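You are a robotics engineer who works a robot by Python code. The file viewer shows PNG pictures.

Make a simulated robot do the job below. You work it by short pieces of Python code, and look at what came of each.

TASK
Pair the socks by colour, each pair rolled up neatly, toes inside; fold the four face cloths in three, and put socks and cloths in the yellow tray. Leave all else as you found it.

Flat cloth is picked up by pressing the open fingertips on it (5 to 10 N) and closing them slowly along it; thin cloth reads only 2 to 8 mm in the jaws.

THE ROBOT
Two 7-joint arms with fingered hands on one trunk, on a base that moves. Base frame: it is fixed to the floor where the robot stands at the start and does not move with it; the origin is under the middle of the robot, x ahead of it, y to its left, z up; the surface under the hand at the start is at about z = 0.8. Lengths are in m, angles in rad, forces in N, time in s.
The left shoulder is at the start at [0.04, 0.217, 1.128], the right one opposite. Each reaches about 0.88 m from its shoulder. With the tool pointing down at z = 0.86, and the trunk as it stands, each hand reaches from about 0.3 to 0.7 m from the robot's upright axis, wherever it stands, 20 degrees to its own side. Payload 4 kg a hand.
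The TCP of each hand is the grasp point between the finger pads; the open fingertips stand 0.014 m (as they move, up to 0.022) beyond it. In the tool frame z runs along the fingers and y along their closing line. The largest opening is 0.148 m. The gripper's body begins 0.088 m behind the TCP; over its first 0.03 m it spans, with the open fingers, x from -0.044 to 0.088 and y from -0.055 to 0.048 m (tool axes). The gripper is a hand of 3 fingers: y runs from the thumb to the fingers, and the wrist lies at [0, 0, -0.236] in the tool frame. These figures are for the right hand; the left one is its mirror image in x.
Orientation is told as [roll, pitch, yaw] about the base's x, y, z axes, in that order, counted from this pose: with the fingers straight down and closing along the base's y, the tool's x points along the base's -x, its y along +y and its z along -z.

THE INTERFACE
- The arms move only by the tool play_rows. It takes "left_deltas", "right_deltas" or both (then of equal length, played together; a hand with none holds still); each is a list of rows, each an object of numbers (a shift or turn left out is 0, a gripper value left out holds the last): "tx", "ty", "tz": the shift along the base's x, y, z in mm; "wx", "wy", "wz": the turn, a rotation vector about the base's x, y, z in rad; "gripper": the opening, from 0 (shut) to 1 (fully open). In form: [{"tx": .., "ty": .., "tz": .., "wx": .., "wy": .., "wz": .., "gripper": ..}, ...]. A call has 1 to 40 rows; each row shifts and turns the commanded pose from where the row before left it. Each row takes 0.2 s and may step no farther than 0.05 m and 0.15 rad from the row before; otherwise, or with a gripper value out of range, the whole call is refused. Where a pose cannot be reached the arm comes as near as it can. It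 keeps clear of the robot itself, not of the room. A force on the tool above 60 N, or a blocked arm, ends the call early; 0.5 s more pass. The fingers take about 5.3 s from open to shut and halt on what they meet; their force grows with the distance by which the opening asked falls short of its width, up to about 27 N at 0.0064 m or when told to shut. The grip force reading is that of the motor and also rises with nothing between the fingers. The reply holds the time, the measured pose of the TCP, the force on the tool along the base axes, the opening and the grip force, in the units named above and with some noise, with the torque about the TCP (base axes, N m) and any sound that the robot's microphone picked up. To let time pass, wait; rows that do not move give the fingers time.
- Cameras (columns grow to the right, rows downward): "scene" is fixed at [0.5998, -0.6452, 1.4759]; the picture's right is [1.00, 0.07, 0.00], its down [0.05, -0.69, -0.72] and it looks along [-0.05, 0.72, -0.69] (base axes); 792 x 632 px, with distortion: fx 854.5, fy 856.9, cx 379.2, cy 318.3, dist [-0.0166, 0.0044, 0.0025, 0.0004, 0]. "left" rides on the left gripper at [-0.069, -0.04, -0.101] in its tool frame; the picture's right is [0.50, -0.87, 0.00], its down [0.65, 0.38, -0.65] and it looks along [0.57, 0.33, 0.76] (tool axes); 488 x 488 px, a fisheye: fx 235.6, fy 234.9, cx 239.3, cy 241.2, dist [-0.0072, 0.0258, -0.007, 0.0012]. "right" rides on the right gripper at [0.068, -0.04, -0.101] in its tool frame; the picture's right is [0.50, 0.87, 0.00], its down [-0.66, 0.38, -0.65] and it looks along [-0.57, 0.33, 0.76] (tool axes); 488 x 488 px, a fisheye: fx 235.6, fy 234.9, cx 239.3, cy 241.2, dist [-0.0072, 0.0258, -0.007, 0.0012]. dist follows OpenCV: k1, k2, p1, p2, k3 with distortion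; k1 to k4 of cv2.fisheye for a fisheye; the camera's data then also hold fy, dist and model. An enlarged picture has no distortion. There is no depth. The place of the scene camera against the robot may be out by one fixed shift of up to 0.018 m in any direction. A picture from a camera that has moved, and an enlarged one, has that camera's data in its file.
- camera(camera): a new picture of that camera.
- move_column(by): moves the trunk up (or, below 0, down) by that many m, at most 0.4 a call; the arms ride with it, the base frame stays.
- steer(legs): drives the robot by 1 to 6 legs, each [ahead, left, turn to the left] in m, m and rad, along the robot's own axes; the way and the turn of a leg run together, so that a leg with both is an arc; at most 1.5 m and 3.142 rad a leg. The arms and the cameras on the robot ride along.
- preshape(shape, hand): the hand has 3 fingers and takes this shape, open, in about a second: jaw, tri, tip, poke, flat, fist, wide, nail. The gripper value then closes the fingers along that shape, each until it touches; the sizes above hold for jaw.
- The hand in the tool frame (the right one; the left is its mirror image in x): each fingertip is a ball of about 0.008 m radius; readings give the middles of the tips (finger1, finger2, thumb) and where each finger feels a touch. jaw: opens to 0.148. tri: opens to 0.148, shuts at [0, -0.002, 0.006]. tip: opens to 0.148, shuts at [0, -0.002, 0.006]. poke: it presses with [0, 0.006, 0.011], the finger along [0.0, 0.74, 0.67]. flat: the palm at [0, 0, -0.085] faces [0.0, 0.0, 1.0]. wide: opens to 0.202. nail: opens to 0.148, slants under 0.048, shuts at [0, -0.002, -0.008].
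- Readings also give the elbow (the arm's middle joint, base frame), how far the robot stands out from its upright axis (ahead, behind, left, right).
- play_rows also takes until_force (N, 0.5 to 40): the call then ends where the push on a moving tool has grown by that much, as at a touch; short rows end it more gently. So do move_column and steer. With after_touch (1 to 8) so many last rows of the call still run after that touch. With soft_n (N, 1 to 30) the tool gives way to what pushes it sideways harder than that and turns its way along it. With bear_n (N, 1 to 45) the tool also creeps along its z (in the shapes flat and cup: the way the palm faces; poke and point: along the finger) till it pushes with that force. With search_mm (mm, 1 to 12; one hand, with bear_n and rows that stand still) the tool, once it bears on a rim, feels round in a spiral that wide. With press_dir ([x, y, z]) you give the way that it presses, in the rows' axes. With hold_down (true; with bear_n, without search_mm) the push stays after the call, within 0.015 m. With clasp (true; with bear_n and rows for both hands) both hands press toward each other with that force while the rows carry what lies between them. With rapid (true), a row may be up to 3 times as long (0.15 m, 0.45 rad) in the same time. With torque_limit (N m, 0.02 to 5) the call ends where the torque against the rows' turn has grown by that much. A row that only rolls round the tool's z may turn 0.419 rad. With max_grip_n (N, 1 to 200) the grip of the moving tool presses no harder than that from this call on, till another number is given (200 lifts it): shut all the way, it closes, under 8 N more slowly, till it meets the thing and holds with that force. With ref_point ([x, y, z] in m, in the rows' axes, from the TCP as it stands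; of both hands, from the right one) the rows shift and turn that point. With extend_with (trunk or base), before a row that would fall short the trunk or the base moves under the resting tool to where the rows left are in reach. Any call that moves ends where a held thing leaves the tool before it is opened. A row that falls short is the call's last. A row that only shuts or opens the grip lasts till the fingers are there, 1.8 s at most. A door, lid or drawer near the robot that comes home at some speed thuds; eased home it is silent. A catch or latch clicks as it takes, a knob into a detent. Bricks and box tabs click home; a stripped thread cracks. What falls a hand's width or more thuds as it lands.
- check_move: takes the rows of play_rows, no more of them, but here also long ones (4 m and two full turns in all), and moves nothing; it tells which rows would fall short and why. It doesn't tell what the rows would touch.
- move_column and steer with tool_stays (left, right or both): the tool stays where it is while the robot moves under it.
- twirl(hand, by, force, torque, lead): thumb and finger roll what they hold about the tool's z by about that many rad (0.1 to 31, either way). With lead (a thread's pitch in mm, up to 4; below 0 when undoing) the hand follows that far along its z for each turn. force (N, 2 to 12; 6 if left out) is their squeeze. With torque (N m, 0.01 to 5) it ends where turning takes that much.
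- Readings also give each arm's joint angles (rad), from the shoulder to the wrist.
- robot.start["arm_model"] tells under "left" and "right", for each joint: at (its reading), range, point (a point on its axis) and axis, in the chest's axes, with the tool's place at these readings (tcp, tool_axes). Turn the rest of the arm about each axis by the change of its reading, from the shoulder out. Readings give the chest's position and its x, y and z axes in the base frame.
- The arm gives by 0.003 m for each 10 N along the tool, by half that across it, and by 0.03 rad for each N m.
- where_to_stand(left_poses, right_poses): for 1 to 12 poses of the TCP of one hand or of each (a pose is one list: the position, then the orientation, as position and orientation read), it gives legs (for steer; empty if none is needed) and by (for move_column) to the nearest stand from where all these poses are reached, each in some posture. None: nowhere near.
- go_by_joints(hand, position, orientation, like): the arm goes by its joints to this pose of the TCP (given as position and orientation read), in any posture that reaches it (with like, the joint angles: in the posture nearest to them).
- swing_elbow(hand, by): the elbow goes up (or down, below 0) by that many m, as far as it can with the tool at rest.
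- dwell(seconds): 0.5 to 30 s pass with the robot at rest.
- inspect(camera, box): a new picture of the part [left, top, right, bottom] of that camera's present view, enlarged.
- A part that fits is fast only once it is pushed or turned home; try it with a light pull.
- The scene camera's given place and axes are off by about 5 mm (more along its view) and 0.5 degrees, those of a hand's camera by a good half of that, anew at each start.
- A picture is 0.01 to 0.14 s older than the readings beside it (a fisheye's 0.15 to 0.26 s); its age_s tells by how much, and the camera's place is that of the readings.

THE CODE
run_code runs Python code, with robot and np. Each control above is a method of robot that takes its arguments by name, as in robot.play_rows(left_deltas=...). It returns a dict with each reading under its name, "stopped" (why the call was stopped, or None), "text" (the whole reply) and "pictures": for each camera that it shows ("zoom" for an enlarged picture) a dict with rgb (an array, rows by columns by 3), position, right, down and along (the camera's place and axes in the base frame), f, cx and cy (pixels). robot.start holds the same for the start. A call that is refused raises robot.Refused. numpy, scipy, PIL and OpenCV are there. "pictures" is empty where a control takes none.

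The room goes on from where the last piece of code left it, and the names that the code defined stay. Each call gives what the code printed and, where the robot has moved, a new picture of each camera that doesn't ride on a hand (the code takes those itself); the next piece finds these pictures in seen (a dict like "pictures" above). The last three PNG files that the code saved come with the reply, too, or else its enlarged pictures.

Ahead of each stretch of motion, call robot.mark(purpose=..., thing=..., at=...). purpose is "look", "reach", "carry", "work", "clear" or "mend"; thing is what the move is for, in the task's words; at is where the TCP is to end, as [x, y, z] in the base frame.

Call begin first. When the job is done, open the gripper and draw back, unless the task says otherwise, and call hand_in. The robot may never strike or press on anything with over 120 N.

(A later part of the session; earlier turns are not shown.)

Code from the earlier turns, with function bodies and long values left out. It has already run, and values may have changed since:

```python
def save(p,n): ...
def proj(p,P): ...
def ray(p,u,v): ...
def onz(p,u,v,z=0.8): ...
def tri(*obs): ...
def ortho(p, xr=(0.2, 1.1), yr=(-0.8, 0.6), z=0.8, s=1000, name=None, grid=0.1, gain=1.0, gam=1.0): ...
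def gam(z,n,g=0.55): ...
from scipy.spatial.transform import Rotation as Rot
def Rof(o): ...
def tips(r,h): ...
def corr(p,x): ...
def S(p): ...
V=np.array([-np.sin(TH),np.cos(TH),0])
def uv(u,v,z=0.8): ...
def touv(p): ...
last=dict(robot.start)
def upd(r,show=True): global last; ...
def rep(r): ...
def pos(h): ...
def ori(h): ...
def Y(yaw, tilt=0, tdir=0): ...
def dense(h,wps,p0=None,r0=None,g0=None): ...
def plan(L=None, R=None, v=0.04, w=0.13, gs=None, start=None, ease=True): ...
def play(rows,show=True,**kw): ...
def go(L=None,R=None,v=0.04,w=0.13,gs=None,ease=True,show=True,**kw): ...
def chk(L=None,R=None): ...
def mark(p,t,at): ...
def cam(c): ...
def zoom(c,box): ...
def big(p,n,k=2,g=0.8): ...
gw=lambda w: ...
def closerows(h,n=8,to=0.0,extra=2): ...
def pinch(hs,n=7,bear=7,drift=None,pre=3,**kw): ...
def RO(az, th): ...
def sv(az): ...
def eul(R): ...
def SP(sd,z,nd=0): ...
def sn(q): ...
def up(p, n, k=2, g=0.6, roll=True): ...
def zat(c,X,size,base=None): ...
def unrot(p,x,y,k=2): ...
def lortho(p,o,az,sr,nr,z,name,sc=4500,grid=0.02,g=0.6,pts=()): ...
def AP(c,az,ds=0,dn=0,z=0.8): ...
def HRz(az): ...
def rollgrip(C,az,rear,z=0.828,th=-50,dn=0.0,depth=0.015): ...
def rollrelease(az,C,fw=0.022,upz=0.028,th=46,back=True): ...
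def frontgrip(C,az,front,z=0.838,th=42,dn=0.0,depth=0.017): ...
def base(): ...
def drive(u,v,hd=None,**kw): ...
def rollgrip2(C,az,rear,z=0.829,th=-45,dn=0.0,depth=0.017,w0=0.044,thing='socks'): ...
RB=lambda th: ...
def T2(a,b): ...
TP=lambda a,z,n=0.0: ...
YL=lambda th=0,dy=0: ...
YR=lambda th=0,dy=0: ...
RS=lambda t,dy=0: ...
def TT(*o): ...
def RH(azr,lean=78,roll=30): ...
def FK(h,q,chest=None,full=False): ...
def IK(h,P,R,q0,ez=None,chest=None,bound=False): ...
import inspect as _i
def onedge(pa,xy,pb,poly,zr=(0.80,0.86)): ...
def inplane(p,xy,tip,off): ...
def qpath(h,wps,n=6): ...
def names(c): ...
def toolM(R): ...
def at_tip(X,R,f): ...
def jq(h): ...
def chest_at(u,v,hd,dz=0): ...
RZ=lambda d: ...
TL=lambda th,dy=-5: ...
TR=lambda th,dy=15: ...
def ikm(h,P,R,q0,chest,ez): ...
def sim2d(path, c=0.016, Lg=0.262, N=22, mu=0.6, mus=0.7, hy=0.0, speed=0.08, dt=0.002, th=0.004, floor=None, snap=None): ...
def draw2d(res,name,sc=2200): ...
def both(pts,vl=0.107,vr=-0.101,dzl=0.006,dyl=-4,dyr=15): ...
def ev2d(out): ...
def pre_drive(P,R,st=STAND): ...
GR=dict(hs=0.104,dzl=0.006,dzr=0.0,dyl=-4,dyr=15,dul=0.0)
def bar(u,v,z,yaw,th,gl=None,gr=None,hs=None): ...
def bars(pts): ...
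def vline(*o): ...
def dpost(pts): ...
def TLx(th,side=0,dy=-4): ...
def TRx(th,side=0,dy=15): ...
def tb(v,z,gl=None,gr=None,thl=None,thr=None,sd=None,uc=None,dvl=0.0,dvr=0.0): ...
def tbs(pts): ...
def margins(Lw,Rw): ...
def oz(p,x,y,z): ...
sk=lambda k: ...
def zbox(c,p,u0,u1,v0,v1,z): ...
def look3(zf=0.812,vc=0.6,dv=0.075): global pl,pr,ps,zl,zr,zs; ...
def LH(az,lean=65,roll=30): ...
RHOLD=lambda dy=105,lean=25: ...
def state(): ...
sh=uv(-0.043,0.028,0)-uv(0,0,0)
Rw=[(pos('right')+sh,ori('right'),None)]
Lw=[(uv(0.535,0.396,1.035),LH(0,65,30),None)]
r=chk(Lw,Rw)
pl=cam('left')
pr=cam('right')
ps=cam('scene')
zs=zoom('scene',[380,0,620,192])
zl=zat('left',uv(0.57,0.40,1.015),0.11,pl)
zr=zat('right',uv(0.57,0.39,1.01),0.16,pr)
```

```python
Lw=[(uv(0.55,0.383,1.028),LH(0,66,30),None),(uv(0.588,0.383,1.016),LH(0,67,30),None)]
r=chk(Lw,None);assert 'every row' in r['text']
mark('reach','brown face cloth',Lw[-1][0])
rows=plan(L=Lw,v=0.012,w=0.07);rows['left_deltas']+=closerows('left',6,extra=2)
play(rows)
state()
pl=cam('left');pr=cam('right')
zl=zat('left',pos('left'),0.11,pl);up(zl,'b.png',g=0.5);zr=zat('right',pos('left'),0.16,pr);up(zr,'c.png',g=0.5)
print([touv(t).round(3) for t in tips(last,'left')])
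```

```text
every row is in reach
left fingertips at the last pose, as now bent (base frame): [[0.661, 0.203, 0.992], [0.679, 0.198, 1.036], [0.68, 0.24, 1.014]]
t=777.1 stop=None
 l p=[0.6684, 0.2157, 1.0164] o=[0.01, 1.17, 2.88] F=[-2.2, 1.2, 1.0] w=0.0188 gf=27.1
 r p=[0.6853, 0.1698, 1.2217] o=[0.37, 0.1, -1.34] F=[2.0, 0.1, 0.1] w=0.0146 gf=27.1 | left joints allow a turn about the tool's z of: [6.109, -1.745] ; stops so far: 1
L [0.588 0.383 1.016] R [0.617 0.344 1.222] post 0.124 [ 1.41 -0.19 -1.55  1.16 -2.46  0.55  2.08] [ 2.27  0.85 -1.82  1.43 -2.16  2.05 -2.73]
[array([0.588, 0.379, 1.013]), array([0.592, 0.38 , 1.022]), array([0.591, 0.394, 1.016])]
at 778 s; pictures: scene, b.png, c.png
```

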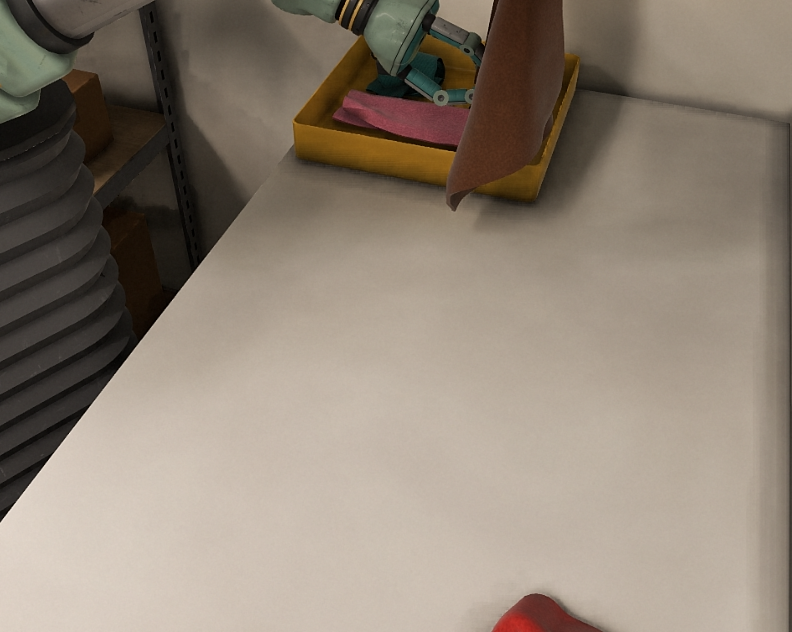

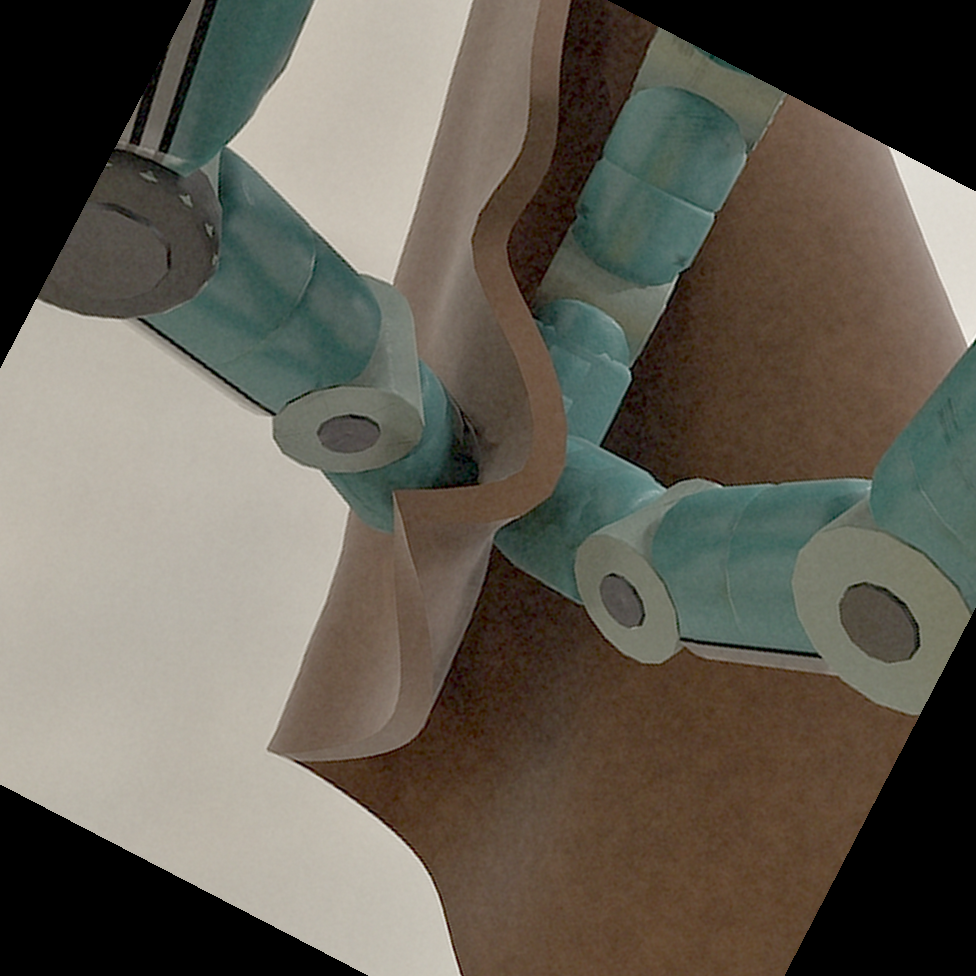

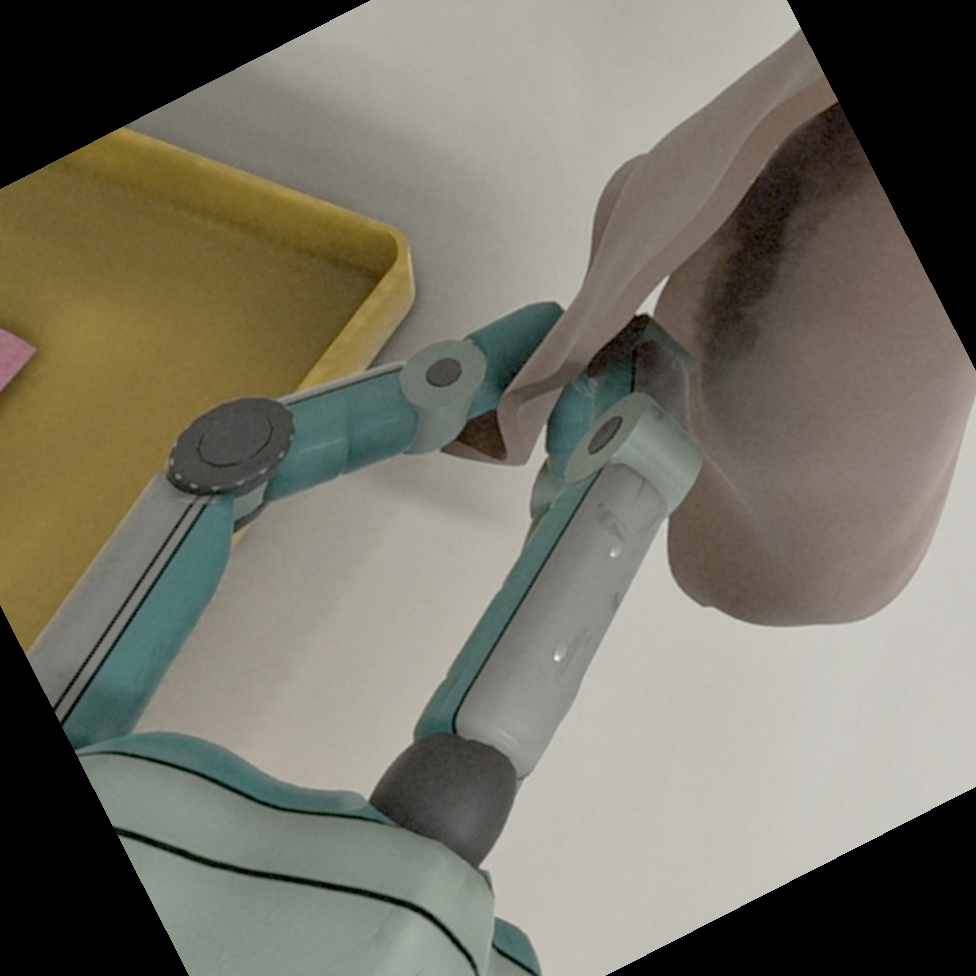

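```python
GR.update(hs=0.104,dzl=0,dzr=0,dyl=-20,dyr=105)
Le,Re=tb(0.49,1.165,thl=-20,thr=-22,sd=-8)
def rmix(a,b,t): return Rot.from_rotvec((b*a.inv()).as_rotvec()*t)*a
L0,R0_=ori('left'),ori('right')
Lw=[(uv(0.512,0.405,1.052),rmix(L0,Le[1],0.3),None),(uv(0.425,0.435,1.112),rmix(L0,Le[1],0.66),None),Le]
Rw=[(uv(0.625,0.385,1.222),rmix(R0_,Re[1],0.35),None),(uv(0.606,0.425,1.205),rmix(R0_,Re[1],0.7),None),Re]
margins(Lw,Rw);r=chk(Lw,Rw);assert 'every row' in r['text']
def seps(rows):
    a_=np.cumsum([[x['tx'],x['ty'],x['tz']] for x in rows['left_deltas']],0)/1000+pos('left');b_=np.cumsum([[x['tx'],x['ty'],x['tz']] for x in rows['right_deltas']],0)/1000+pos('right')
    return np.linalg.norm(a_-b_,axis=1)
rows=plan(Lw,Rw,0.022,0.1);print(seps(rows).round(3));assert seps(rows).max()<0.214
mark('work','brown face cloth',Le[0])
play(rows)
upd(robot.dwell(seconds=0.5),False)
def hang():
    global pl,pr,ps,zl,zr,zs
    state();pl=cam('left');pr=cam('right');ps=cam('scene')
    c=touv((pos('left')+pos('right'))/2)
    zs=zat('scene',uv(c[0],c[1],c[2]-0.22),0.3,ps);big(zs,'a.png',1.3,0.6)
    zl=zat('left',uv(c[0]-0.1,c[1],c[2]-0.2),0.3,pl);up(zl,'b.png',g=0.5);zr=zat('right',uv(c[0]+0.1,c[1],c[2]-0.2),0.3,pr);up(zr,'c.png',g=0.5)
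hang()
```

```text
l j2:0.28 d0.11 | j2:0.30 d0.11 | j2:0.21 d0.13
   r j3:0.47 | j3:0.46 | j3:0.51
every row is in reach
left fingertips at the last pose, as now bent (base frame): [[0.464, 0.378, 1.162], [0.473, 0.377, 1.163], [0.469, 0.392, 1.167]]
right fingertips at the last pose, as now bent (base frame): [[0.679, 0.327, 1.165], [0.663, 0.321, 1.16], [0.662, 0.331, 1.163]]
[0.209 0.206 0.205 0.205 0.205 0.204 0.203 0.202 0.202 0.203 0.205 0.206
 0.206 0.206 0.207 0.208]
t=781.7 stop=None
 l p=[0.4682, 0.3805, 1.1655] o=[-0.35, 0.06, 3.04] F=[2.5, -0.6, -0.2] w=0.0181 gf=27.2
 r p=[0.6675, 0.3272, 1.165] o=[0.04, 0.41, -2.06] F=[0.9, -0.5, 0.1] w=0.0146 gf=27.5 | left joints allow a turn about the tool's z of: [4.014, -1.92] ; right joints allow a turn about the tool's z of: [5.236, -1.222] ; stops so far: 1
L [0.352 0.49  1.165] R [0.559 0.491 1.165] post 0.139 [ 2.2  -0.22 -1.94  0.96 -1.75  1.88  1.13] [ 1.94  0.61 -1.54  1.17 -2.12  1.85 -1.86]
at 783 s; pictures: scene, a.png, b.png, c.png
```

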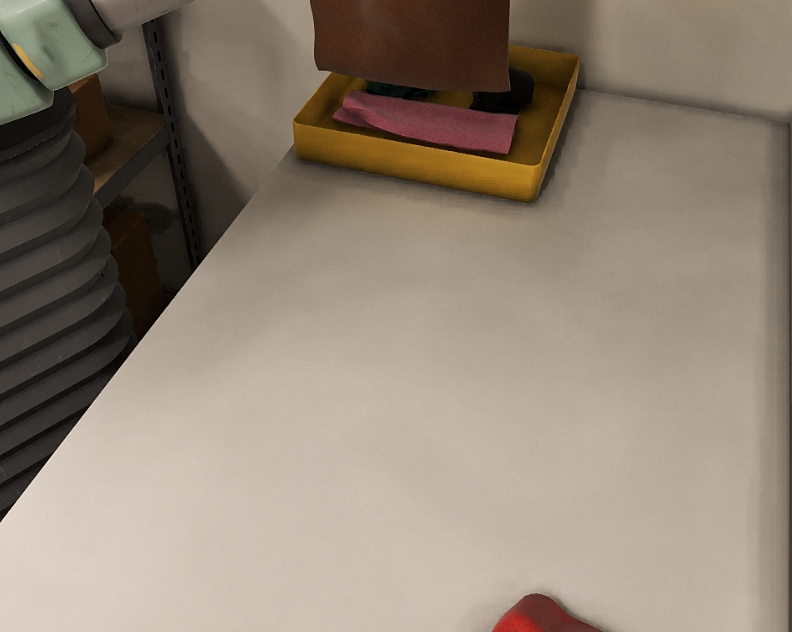

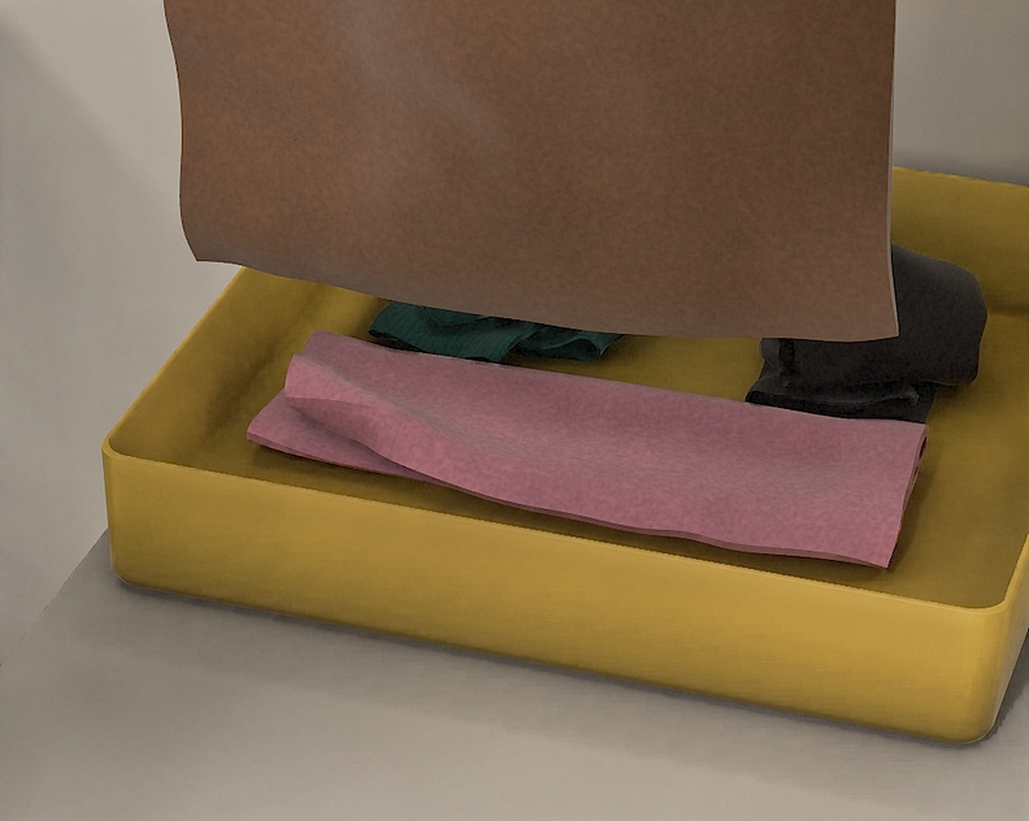

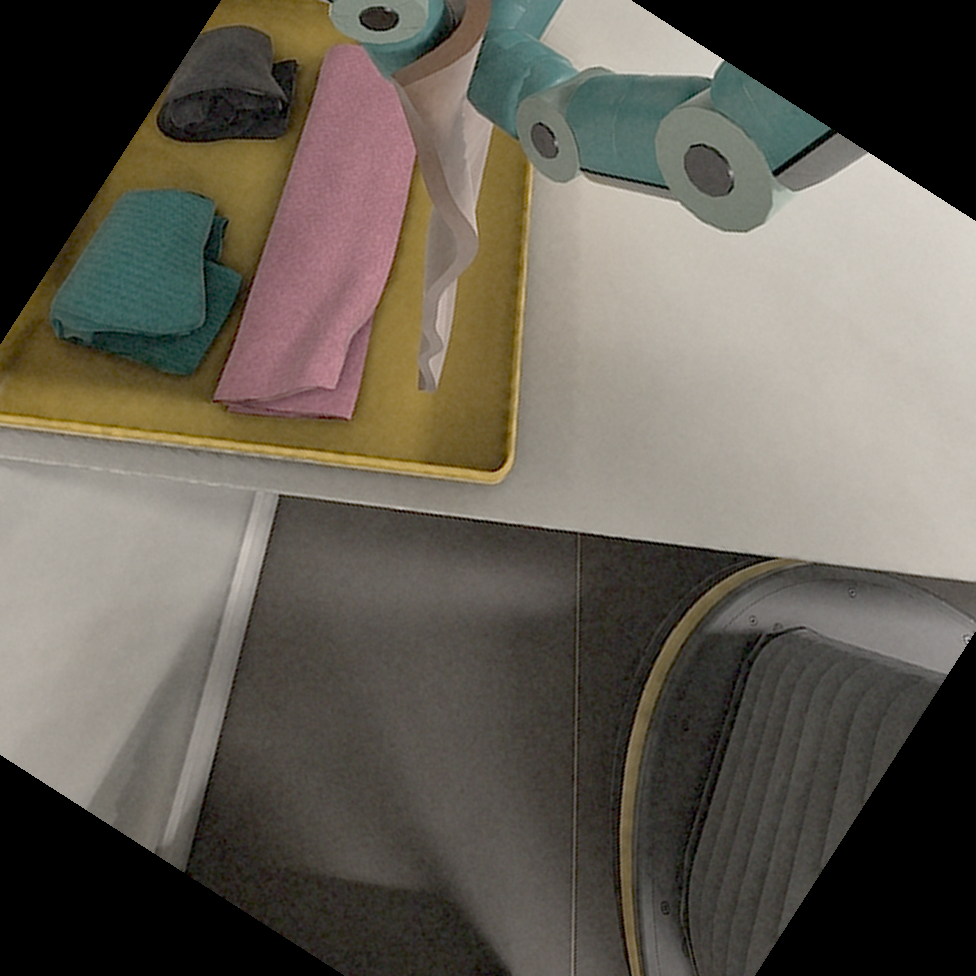

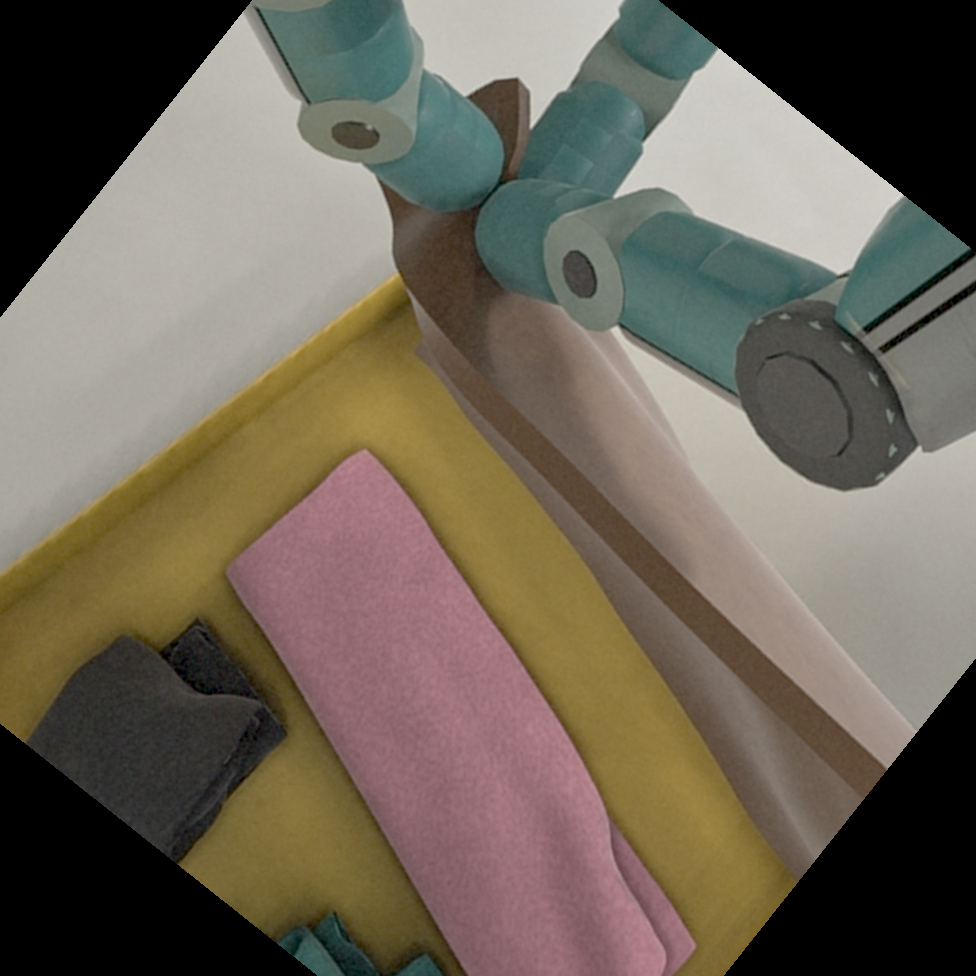

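```python
BL=TT((zl,425,389),(zs,196/1.3,261/1.3));BR=TT((zr,414,347),(zs,898/1.3,337/1.3))
for x_,y_ in[(300,279),(400,297),(520,318),(650,333),(780,340)]:
    d=ray(zs,x_/1.3,y_/1.3);c_=zs['position'];t=(0.503-touv(c_)[1])/(d@V);print(touv(c_+t*d).round(3))
```

```text
[0.3227 0.5147 0.9204] [0.0004 0.0004] d 0.248
[0.5889 0.5109 0.9357] [0.0001 0.0001] d 0.33
[0.368 0.503 0.926]
[0.407 0.503 0.925]
[0.453 0.503 0.924]
[0.502 0.503 0.927]
[0.549 0.503 0.932]
at 783 s; pictures: none, as the robot has not moved
```

```python
src=_i.getsource(sim2d).replace('def sim2d(path,','def sim2c(path,curl=0,').replace("kk=(np.diff(ang)+np.pi)%(2*np.pi)-np.pi","kk=(np.diff(ang)+np.pi)%(2*np.pi)-np.pi;kk[-2:]-=np.radians(curl)/2")
exec(src)
res=[]
for nm,p_ in [('a',[(0.088,0.27,0),(0.088,0.258,0),(0.083,0.247,0),(0.036,0.224,0),(0.0,0.192,0),(-0.008,0.164,0)]),('b',[(0.092,0.27,0),(0.09,0.25,0),(0.075,0.2435,0),(0.055,0.239,0),(0.025,0.222,0),(0.0,0.192,0),(-0.008,0.164,0)])]:
    for curl,c in[(-25,0.015),(-45,0.015),(-45,0.019)]:
        o=sim2c(p_,curl=curl,c=c,hy=30,Lg=0.245,N=20,dt=0.002,speed=0.05);res.append((f'{nm} {curl} c{c}',o));print(res[-1][0],o[-1][-1].round(3))
draw2d(res,'a.png',sc=1500)
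```

```text
a -25 c0.015 [0.078 0.002]
a -45 c0.015 [0.067 0.002]
a -45 c0.019 [0.071 0.002]
b -25 c0.015 [0.074 0.002]
b -45 c0.015 [0.077 0.002]
b -45 c0.019 [0.079 0.002]
at 783 s; pictures: a.png
```

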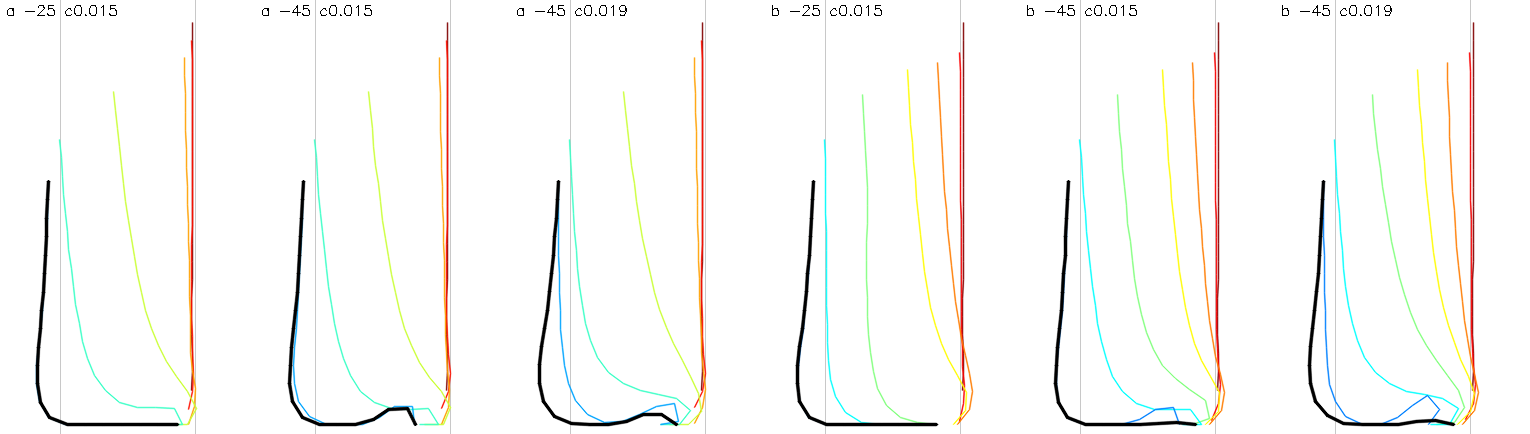

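```python
UC=0.464;GR.update(hs=0.105,dzl=0,dzr=-0.016)
A1=[(0.57,1.15),(0.632,1.118),(0.645,1.087),(0.629,1.069),(0.582,1.044),(0.547,1.01),(0.540,0.979)]
Lw,Rw=tbs(A1);margins(Lw,Rw);r=chk(Lw,Rw);assert 'every row' in r['text']
mark('work','brown face cloth',Lw[-1][0])
go(L=Lw,R=Rw,v=[0.024,0.018,0.010,0.010,0.013,0.013,0.012],w=0.08)
look3(0.823,0.605)
```

```text
l j2:0.14 d0.14 | j2:0.10 E2 d0.15 | j2:0.11 E1 d0.14 | j2:0.17 d0.13 | j2:0.23 d0.12 | j2:0.25 d0.11 | j2:0.26 d0.11
   r j3:0.40 | j3:0.39 | j3:0.39 | j3:0.39 | j3:0.40 | j3:0.40 | j3:0.40
every row is in reach
left fingertips at the last pose, as now bent (base frame): [[0.483, 0.423, 0.976], [0.493, 0.422, 0.977], [0.489, 0.438, 0.979]]
right fingertips at the last pose, as now bent (base frame): [[0.701, 0.373, 0.963], [0.685, 0.365, 0.958], [0.684, 0.376, 0.96]]
t=789.0 stop=None
 l p=[0.4884, 0.4263, 0.9786] o=[-0.34, 0.06, 3.04] F=[3.9, -1.7, 0.0] w=0.0179 gf=27.1
 r p=[0.6893, 0.3727, 0.9628] o=[0.08, 0.41, -2.05] F=[-1.6, 1.4, 1.8] w=0.0143 gf=26.5 | left joints allow a turn about the tool's z of: [4.363, -1.745] ; right joints allow a turn about the tool's z of: [4.887, -1.396] ; stops so far: 1
L [0.36  0.539 0.979] R [0.568 0.54  0.963] post 0.119 [ 1.85 -0.18 -2.02  1.03 -1.9   1.58  1.37] [ 1.56  0.56 -1.52  1.16 -2.24  1.47 -1.64]
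at 789 s; pictures: scene, a.png, b.png, c.png
```

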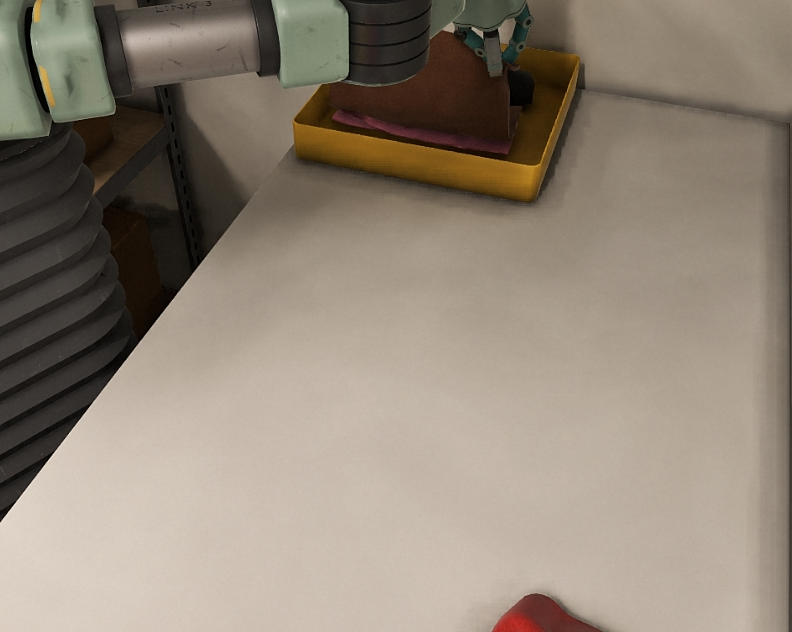

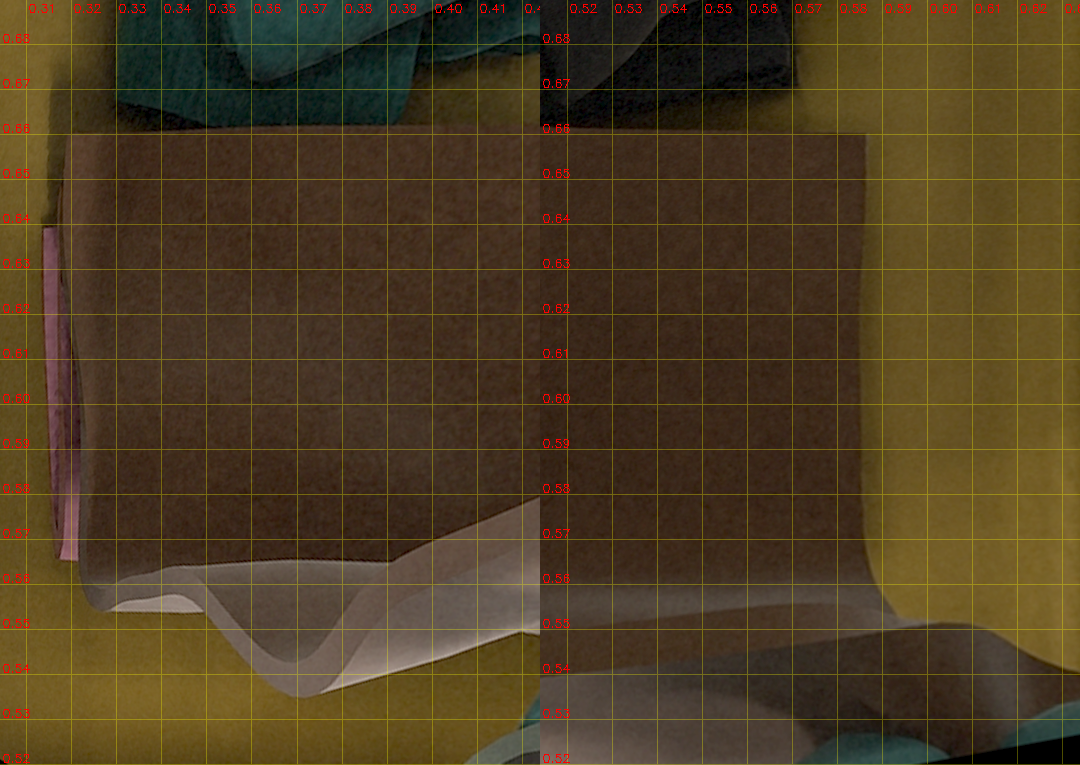

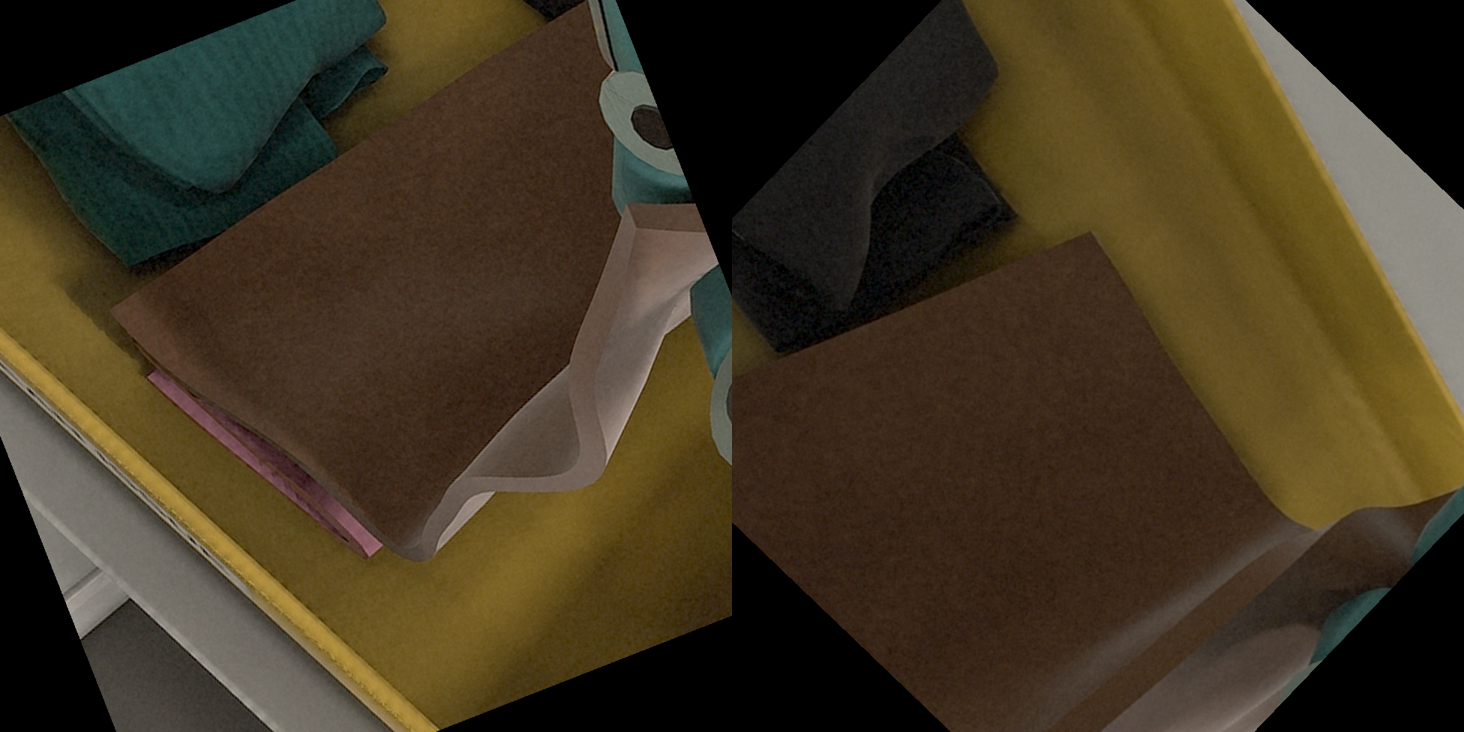

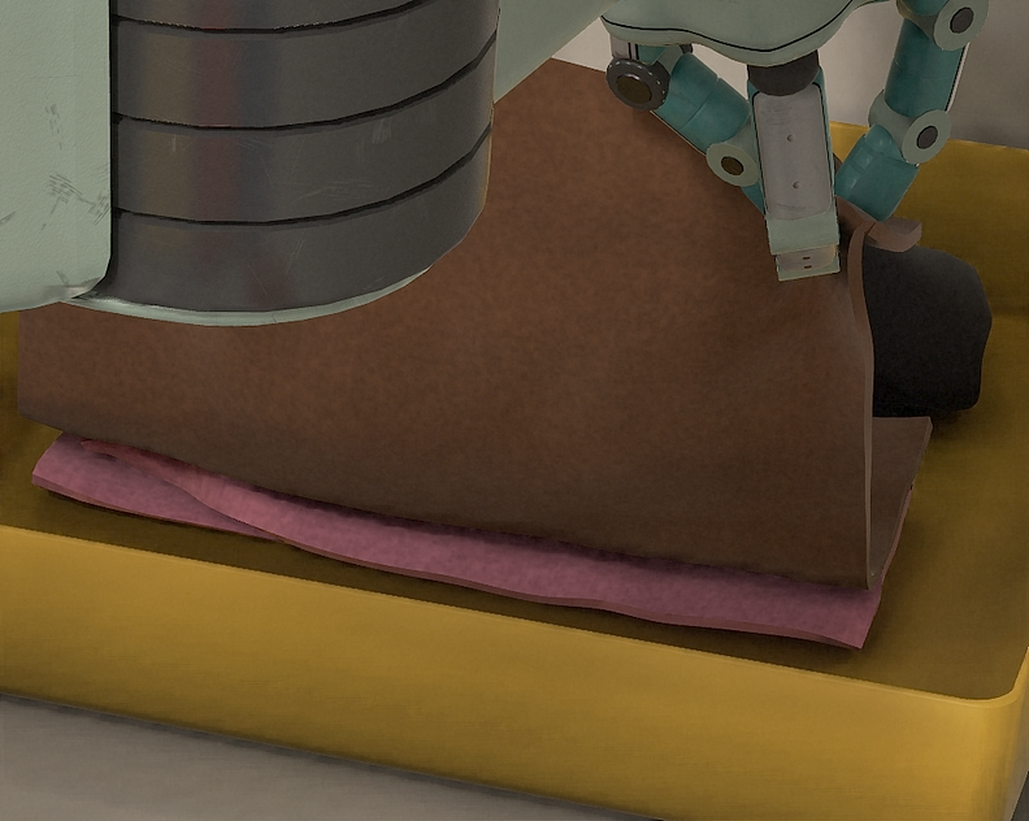

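```python
GR.update(hs=0.104)
A2=[(0.568,0.980),(0.627,0.953,dict(thl=-29)),(0.661,0.918,dict(thl=-33)),(0.663,0.902,dict(thl=-33))]
Lw,Rw=tbs(A2);margins(Lw,Rw);r=chk(Lw,Rw);assert 'every row' in r['text']
mark('work','brown face cloth',Lw[-1][0])
go(L=Lw,R=Rw,v=0.013,w=0.08)
look3(0.831,0.615)
```

```text
l j2:0.25 d0.11 | j2:0.22 d0.12 | j2:0.17 d0.13 | j2:0.15 E1 d0.13
   r j3:0.40 | j3:0.39 | j3:0.39 | j3:0.39
every row is in reach
left fingertips at the last pose, as now bent (base frame): [[0.516, 0.543, 0.898], [0.526, 0.542, 0.899], [0.521, 0.557, 0.905]]
right fingertips at the last pose, as now bent (base frame): [[0.733, 0.492, 0.888], [0.719, 0.485, 0.879], [0.717, 0.494, 0.884]]
t=792.6 stop=None
 l p=[0.5225, 0.5458, 0.9018] o=[-0.57, 0.09, 3.02] F=[3.4, -0.9, -0.8] w=0.0178 gf=27.2
 r p=[0.7242, 0.4928, 0.885] o=[0.0, 0.73, -2.03] F=[-0.3, -0.7, -0.2] w=0.0143 gf=27.6 | left joints allow a turn about the tool's z of: [4.189, -1.745] ; right joints allow a turn about the tool's z of: [5.061, -1.047] ; stops so far: 1
L [0.361 0.664 0.902] R [0.57  0.665 0.885] post 0.134 [ 1.59 -0.27 -2.15  0.55 -2.04  1.36  1.24] [ 1.34  0.24 -1.27  0.5  -2.08  0.87 -1.88]
at 793 s; pictures: scene, a.png, b.png, c.png
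```

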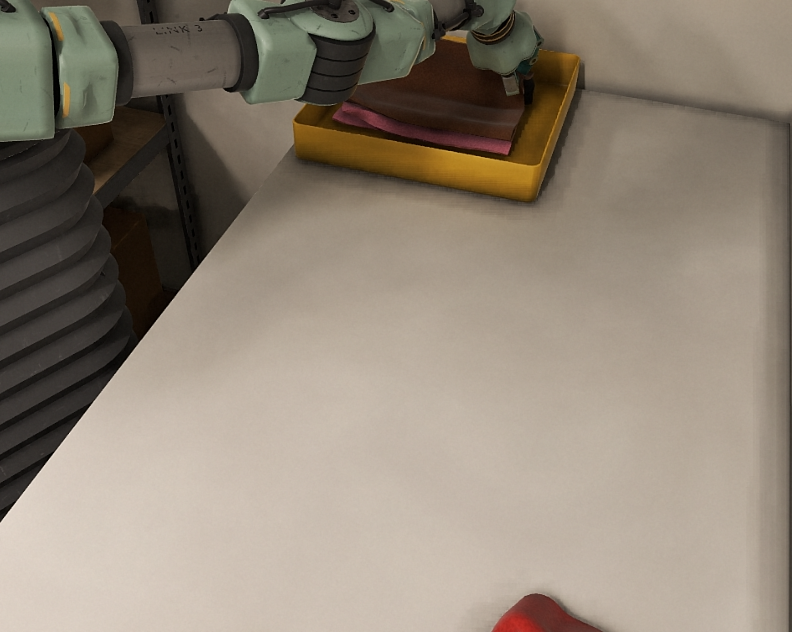

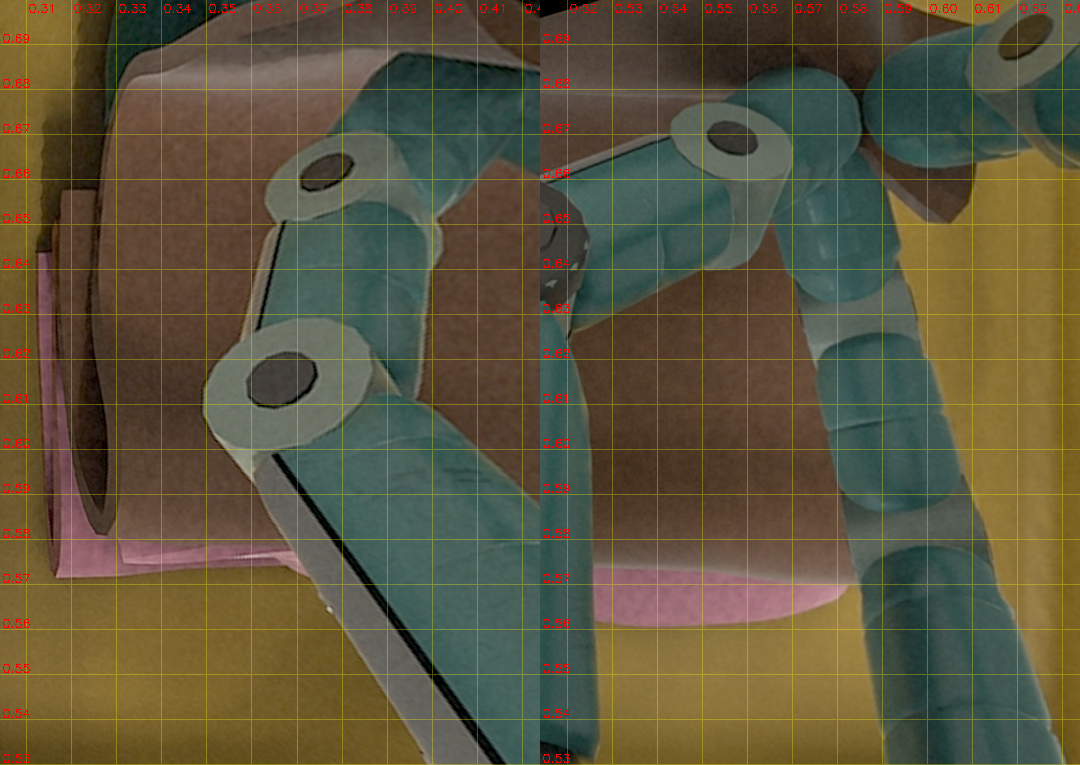

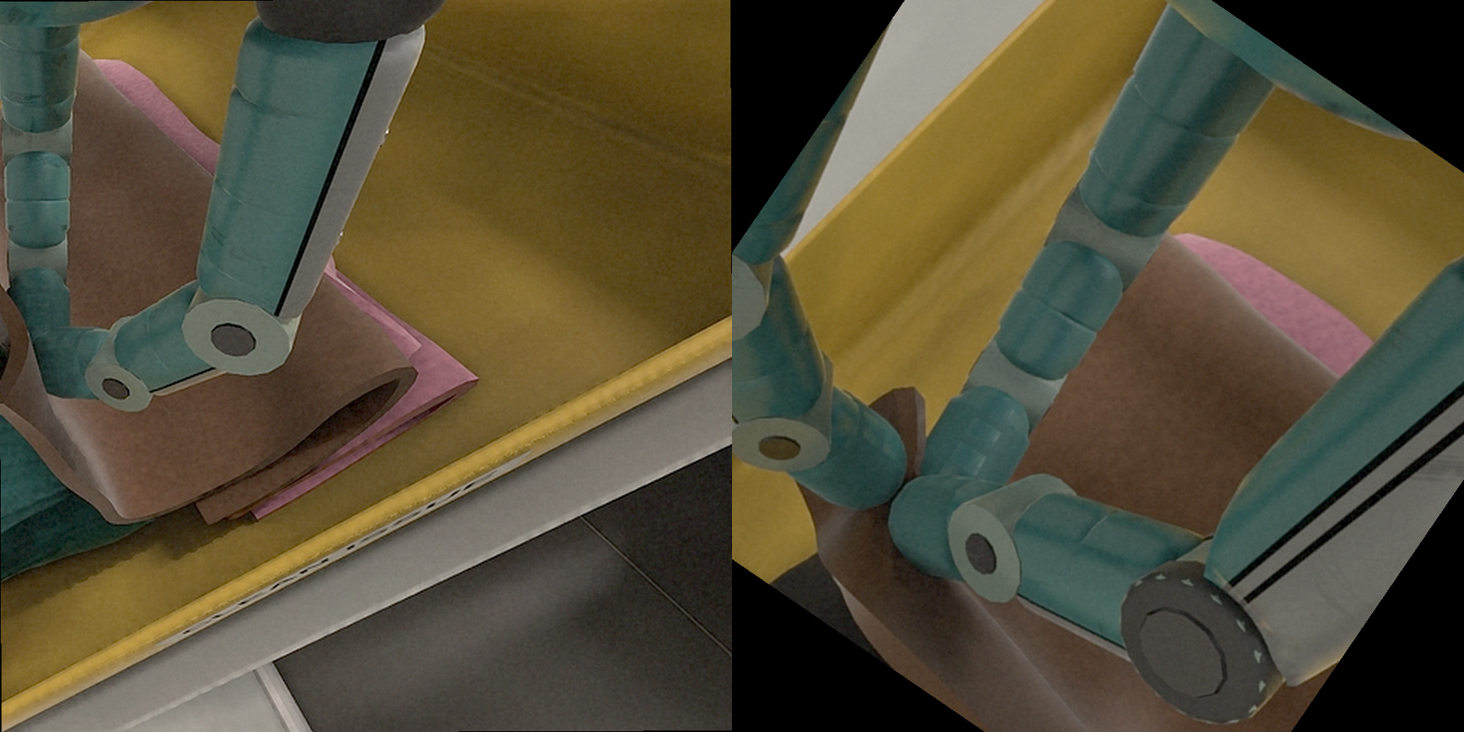

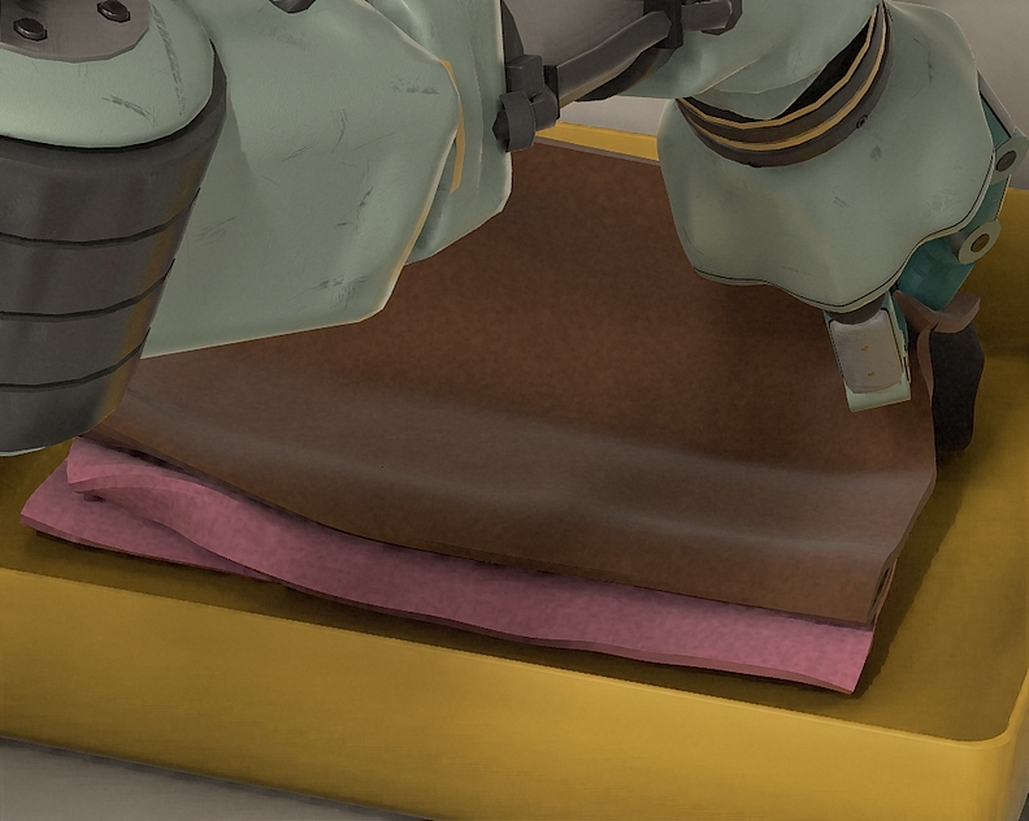

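```python
GR.update(dzl=0.0,dzr=0.0)
Lw=[tb(v,z,thl=th)[0] for v,z,th in[(0.659,0.896,-33),(0.635,0.891,-32),(0.610,0.877,-30),(0.597,0.863,-30)]]
Rw=[tb(v,z,thr=th,sd=sd)[1] for v,z,th,sd in[(0.660,0.882,-40,-10),(0.64,0.879,-37,-9),(0.617,0.870,-32,-8),(0.603,0.858,-28,-7)]]
r=chk(Lw,Rw);assert 'every row' in r['text']
mark('work','brown face cloth',Lw[-1][0])
go(L=Lw,R=Rw,v=0.012,w=0.08)
look3(0.838,0.615)
```

```text
every row is in reach
left fingertips at the last pose, as now bent (base frame): [[0.498, 0.479, 0.861], [0.508, 0.478, 0.861], [0.503, 0.494, 0.866]]
right fingertips at the last pose, as now bent (base frame): [[0.716, 0.432, 0.859], [0.7, 0.424, 0.854], [0.699, 0.435, 0.857]]
t=795.0 stop=None
 l p=[0.5031, 0.4821, 0.8634] o=[-0.52, 0.09, 3.02] F=[3.0, -0.7, -0.3] w=0.0178 gf=27.1
 r p=[0.7056, 0.4316, 0.8584] o=[-0.0, 0.51, -2.06] F=[0.0, 0.0, 0.5] w=0.0143 gf=26.7 | left joints allow a turn about the tool's z of: [4.538, -1.571] ; right joints allow a turn about the tool's z of: [5.061, -1.222] ; stops so far: 1
L [0.359 0.597 0.863] R [0.568 0.602 0.858] post 0.127 [ 1.61 -0.23 -2.16  0.88 -2.09  1.38  1.51] [ 1.35  0.37 -1.41  0.75 -2.14  1.13 -1.76]
at 795 s; pictures: scene, a.png, b.png, c.png
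```

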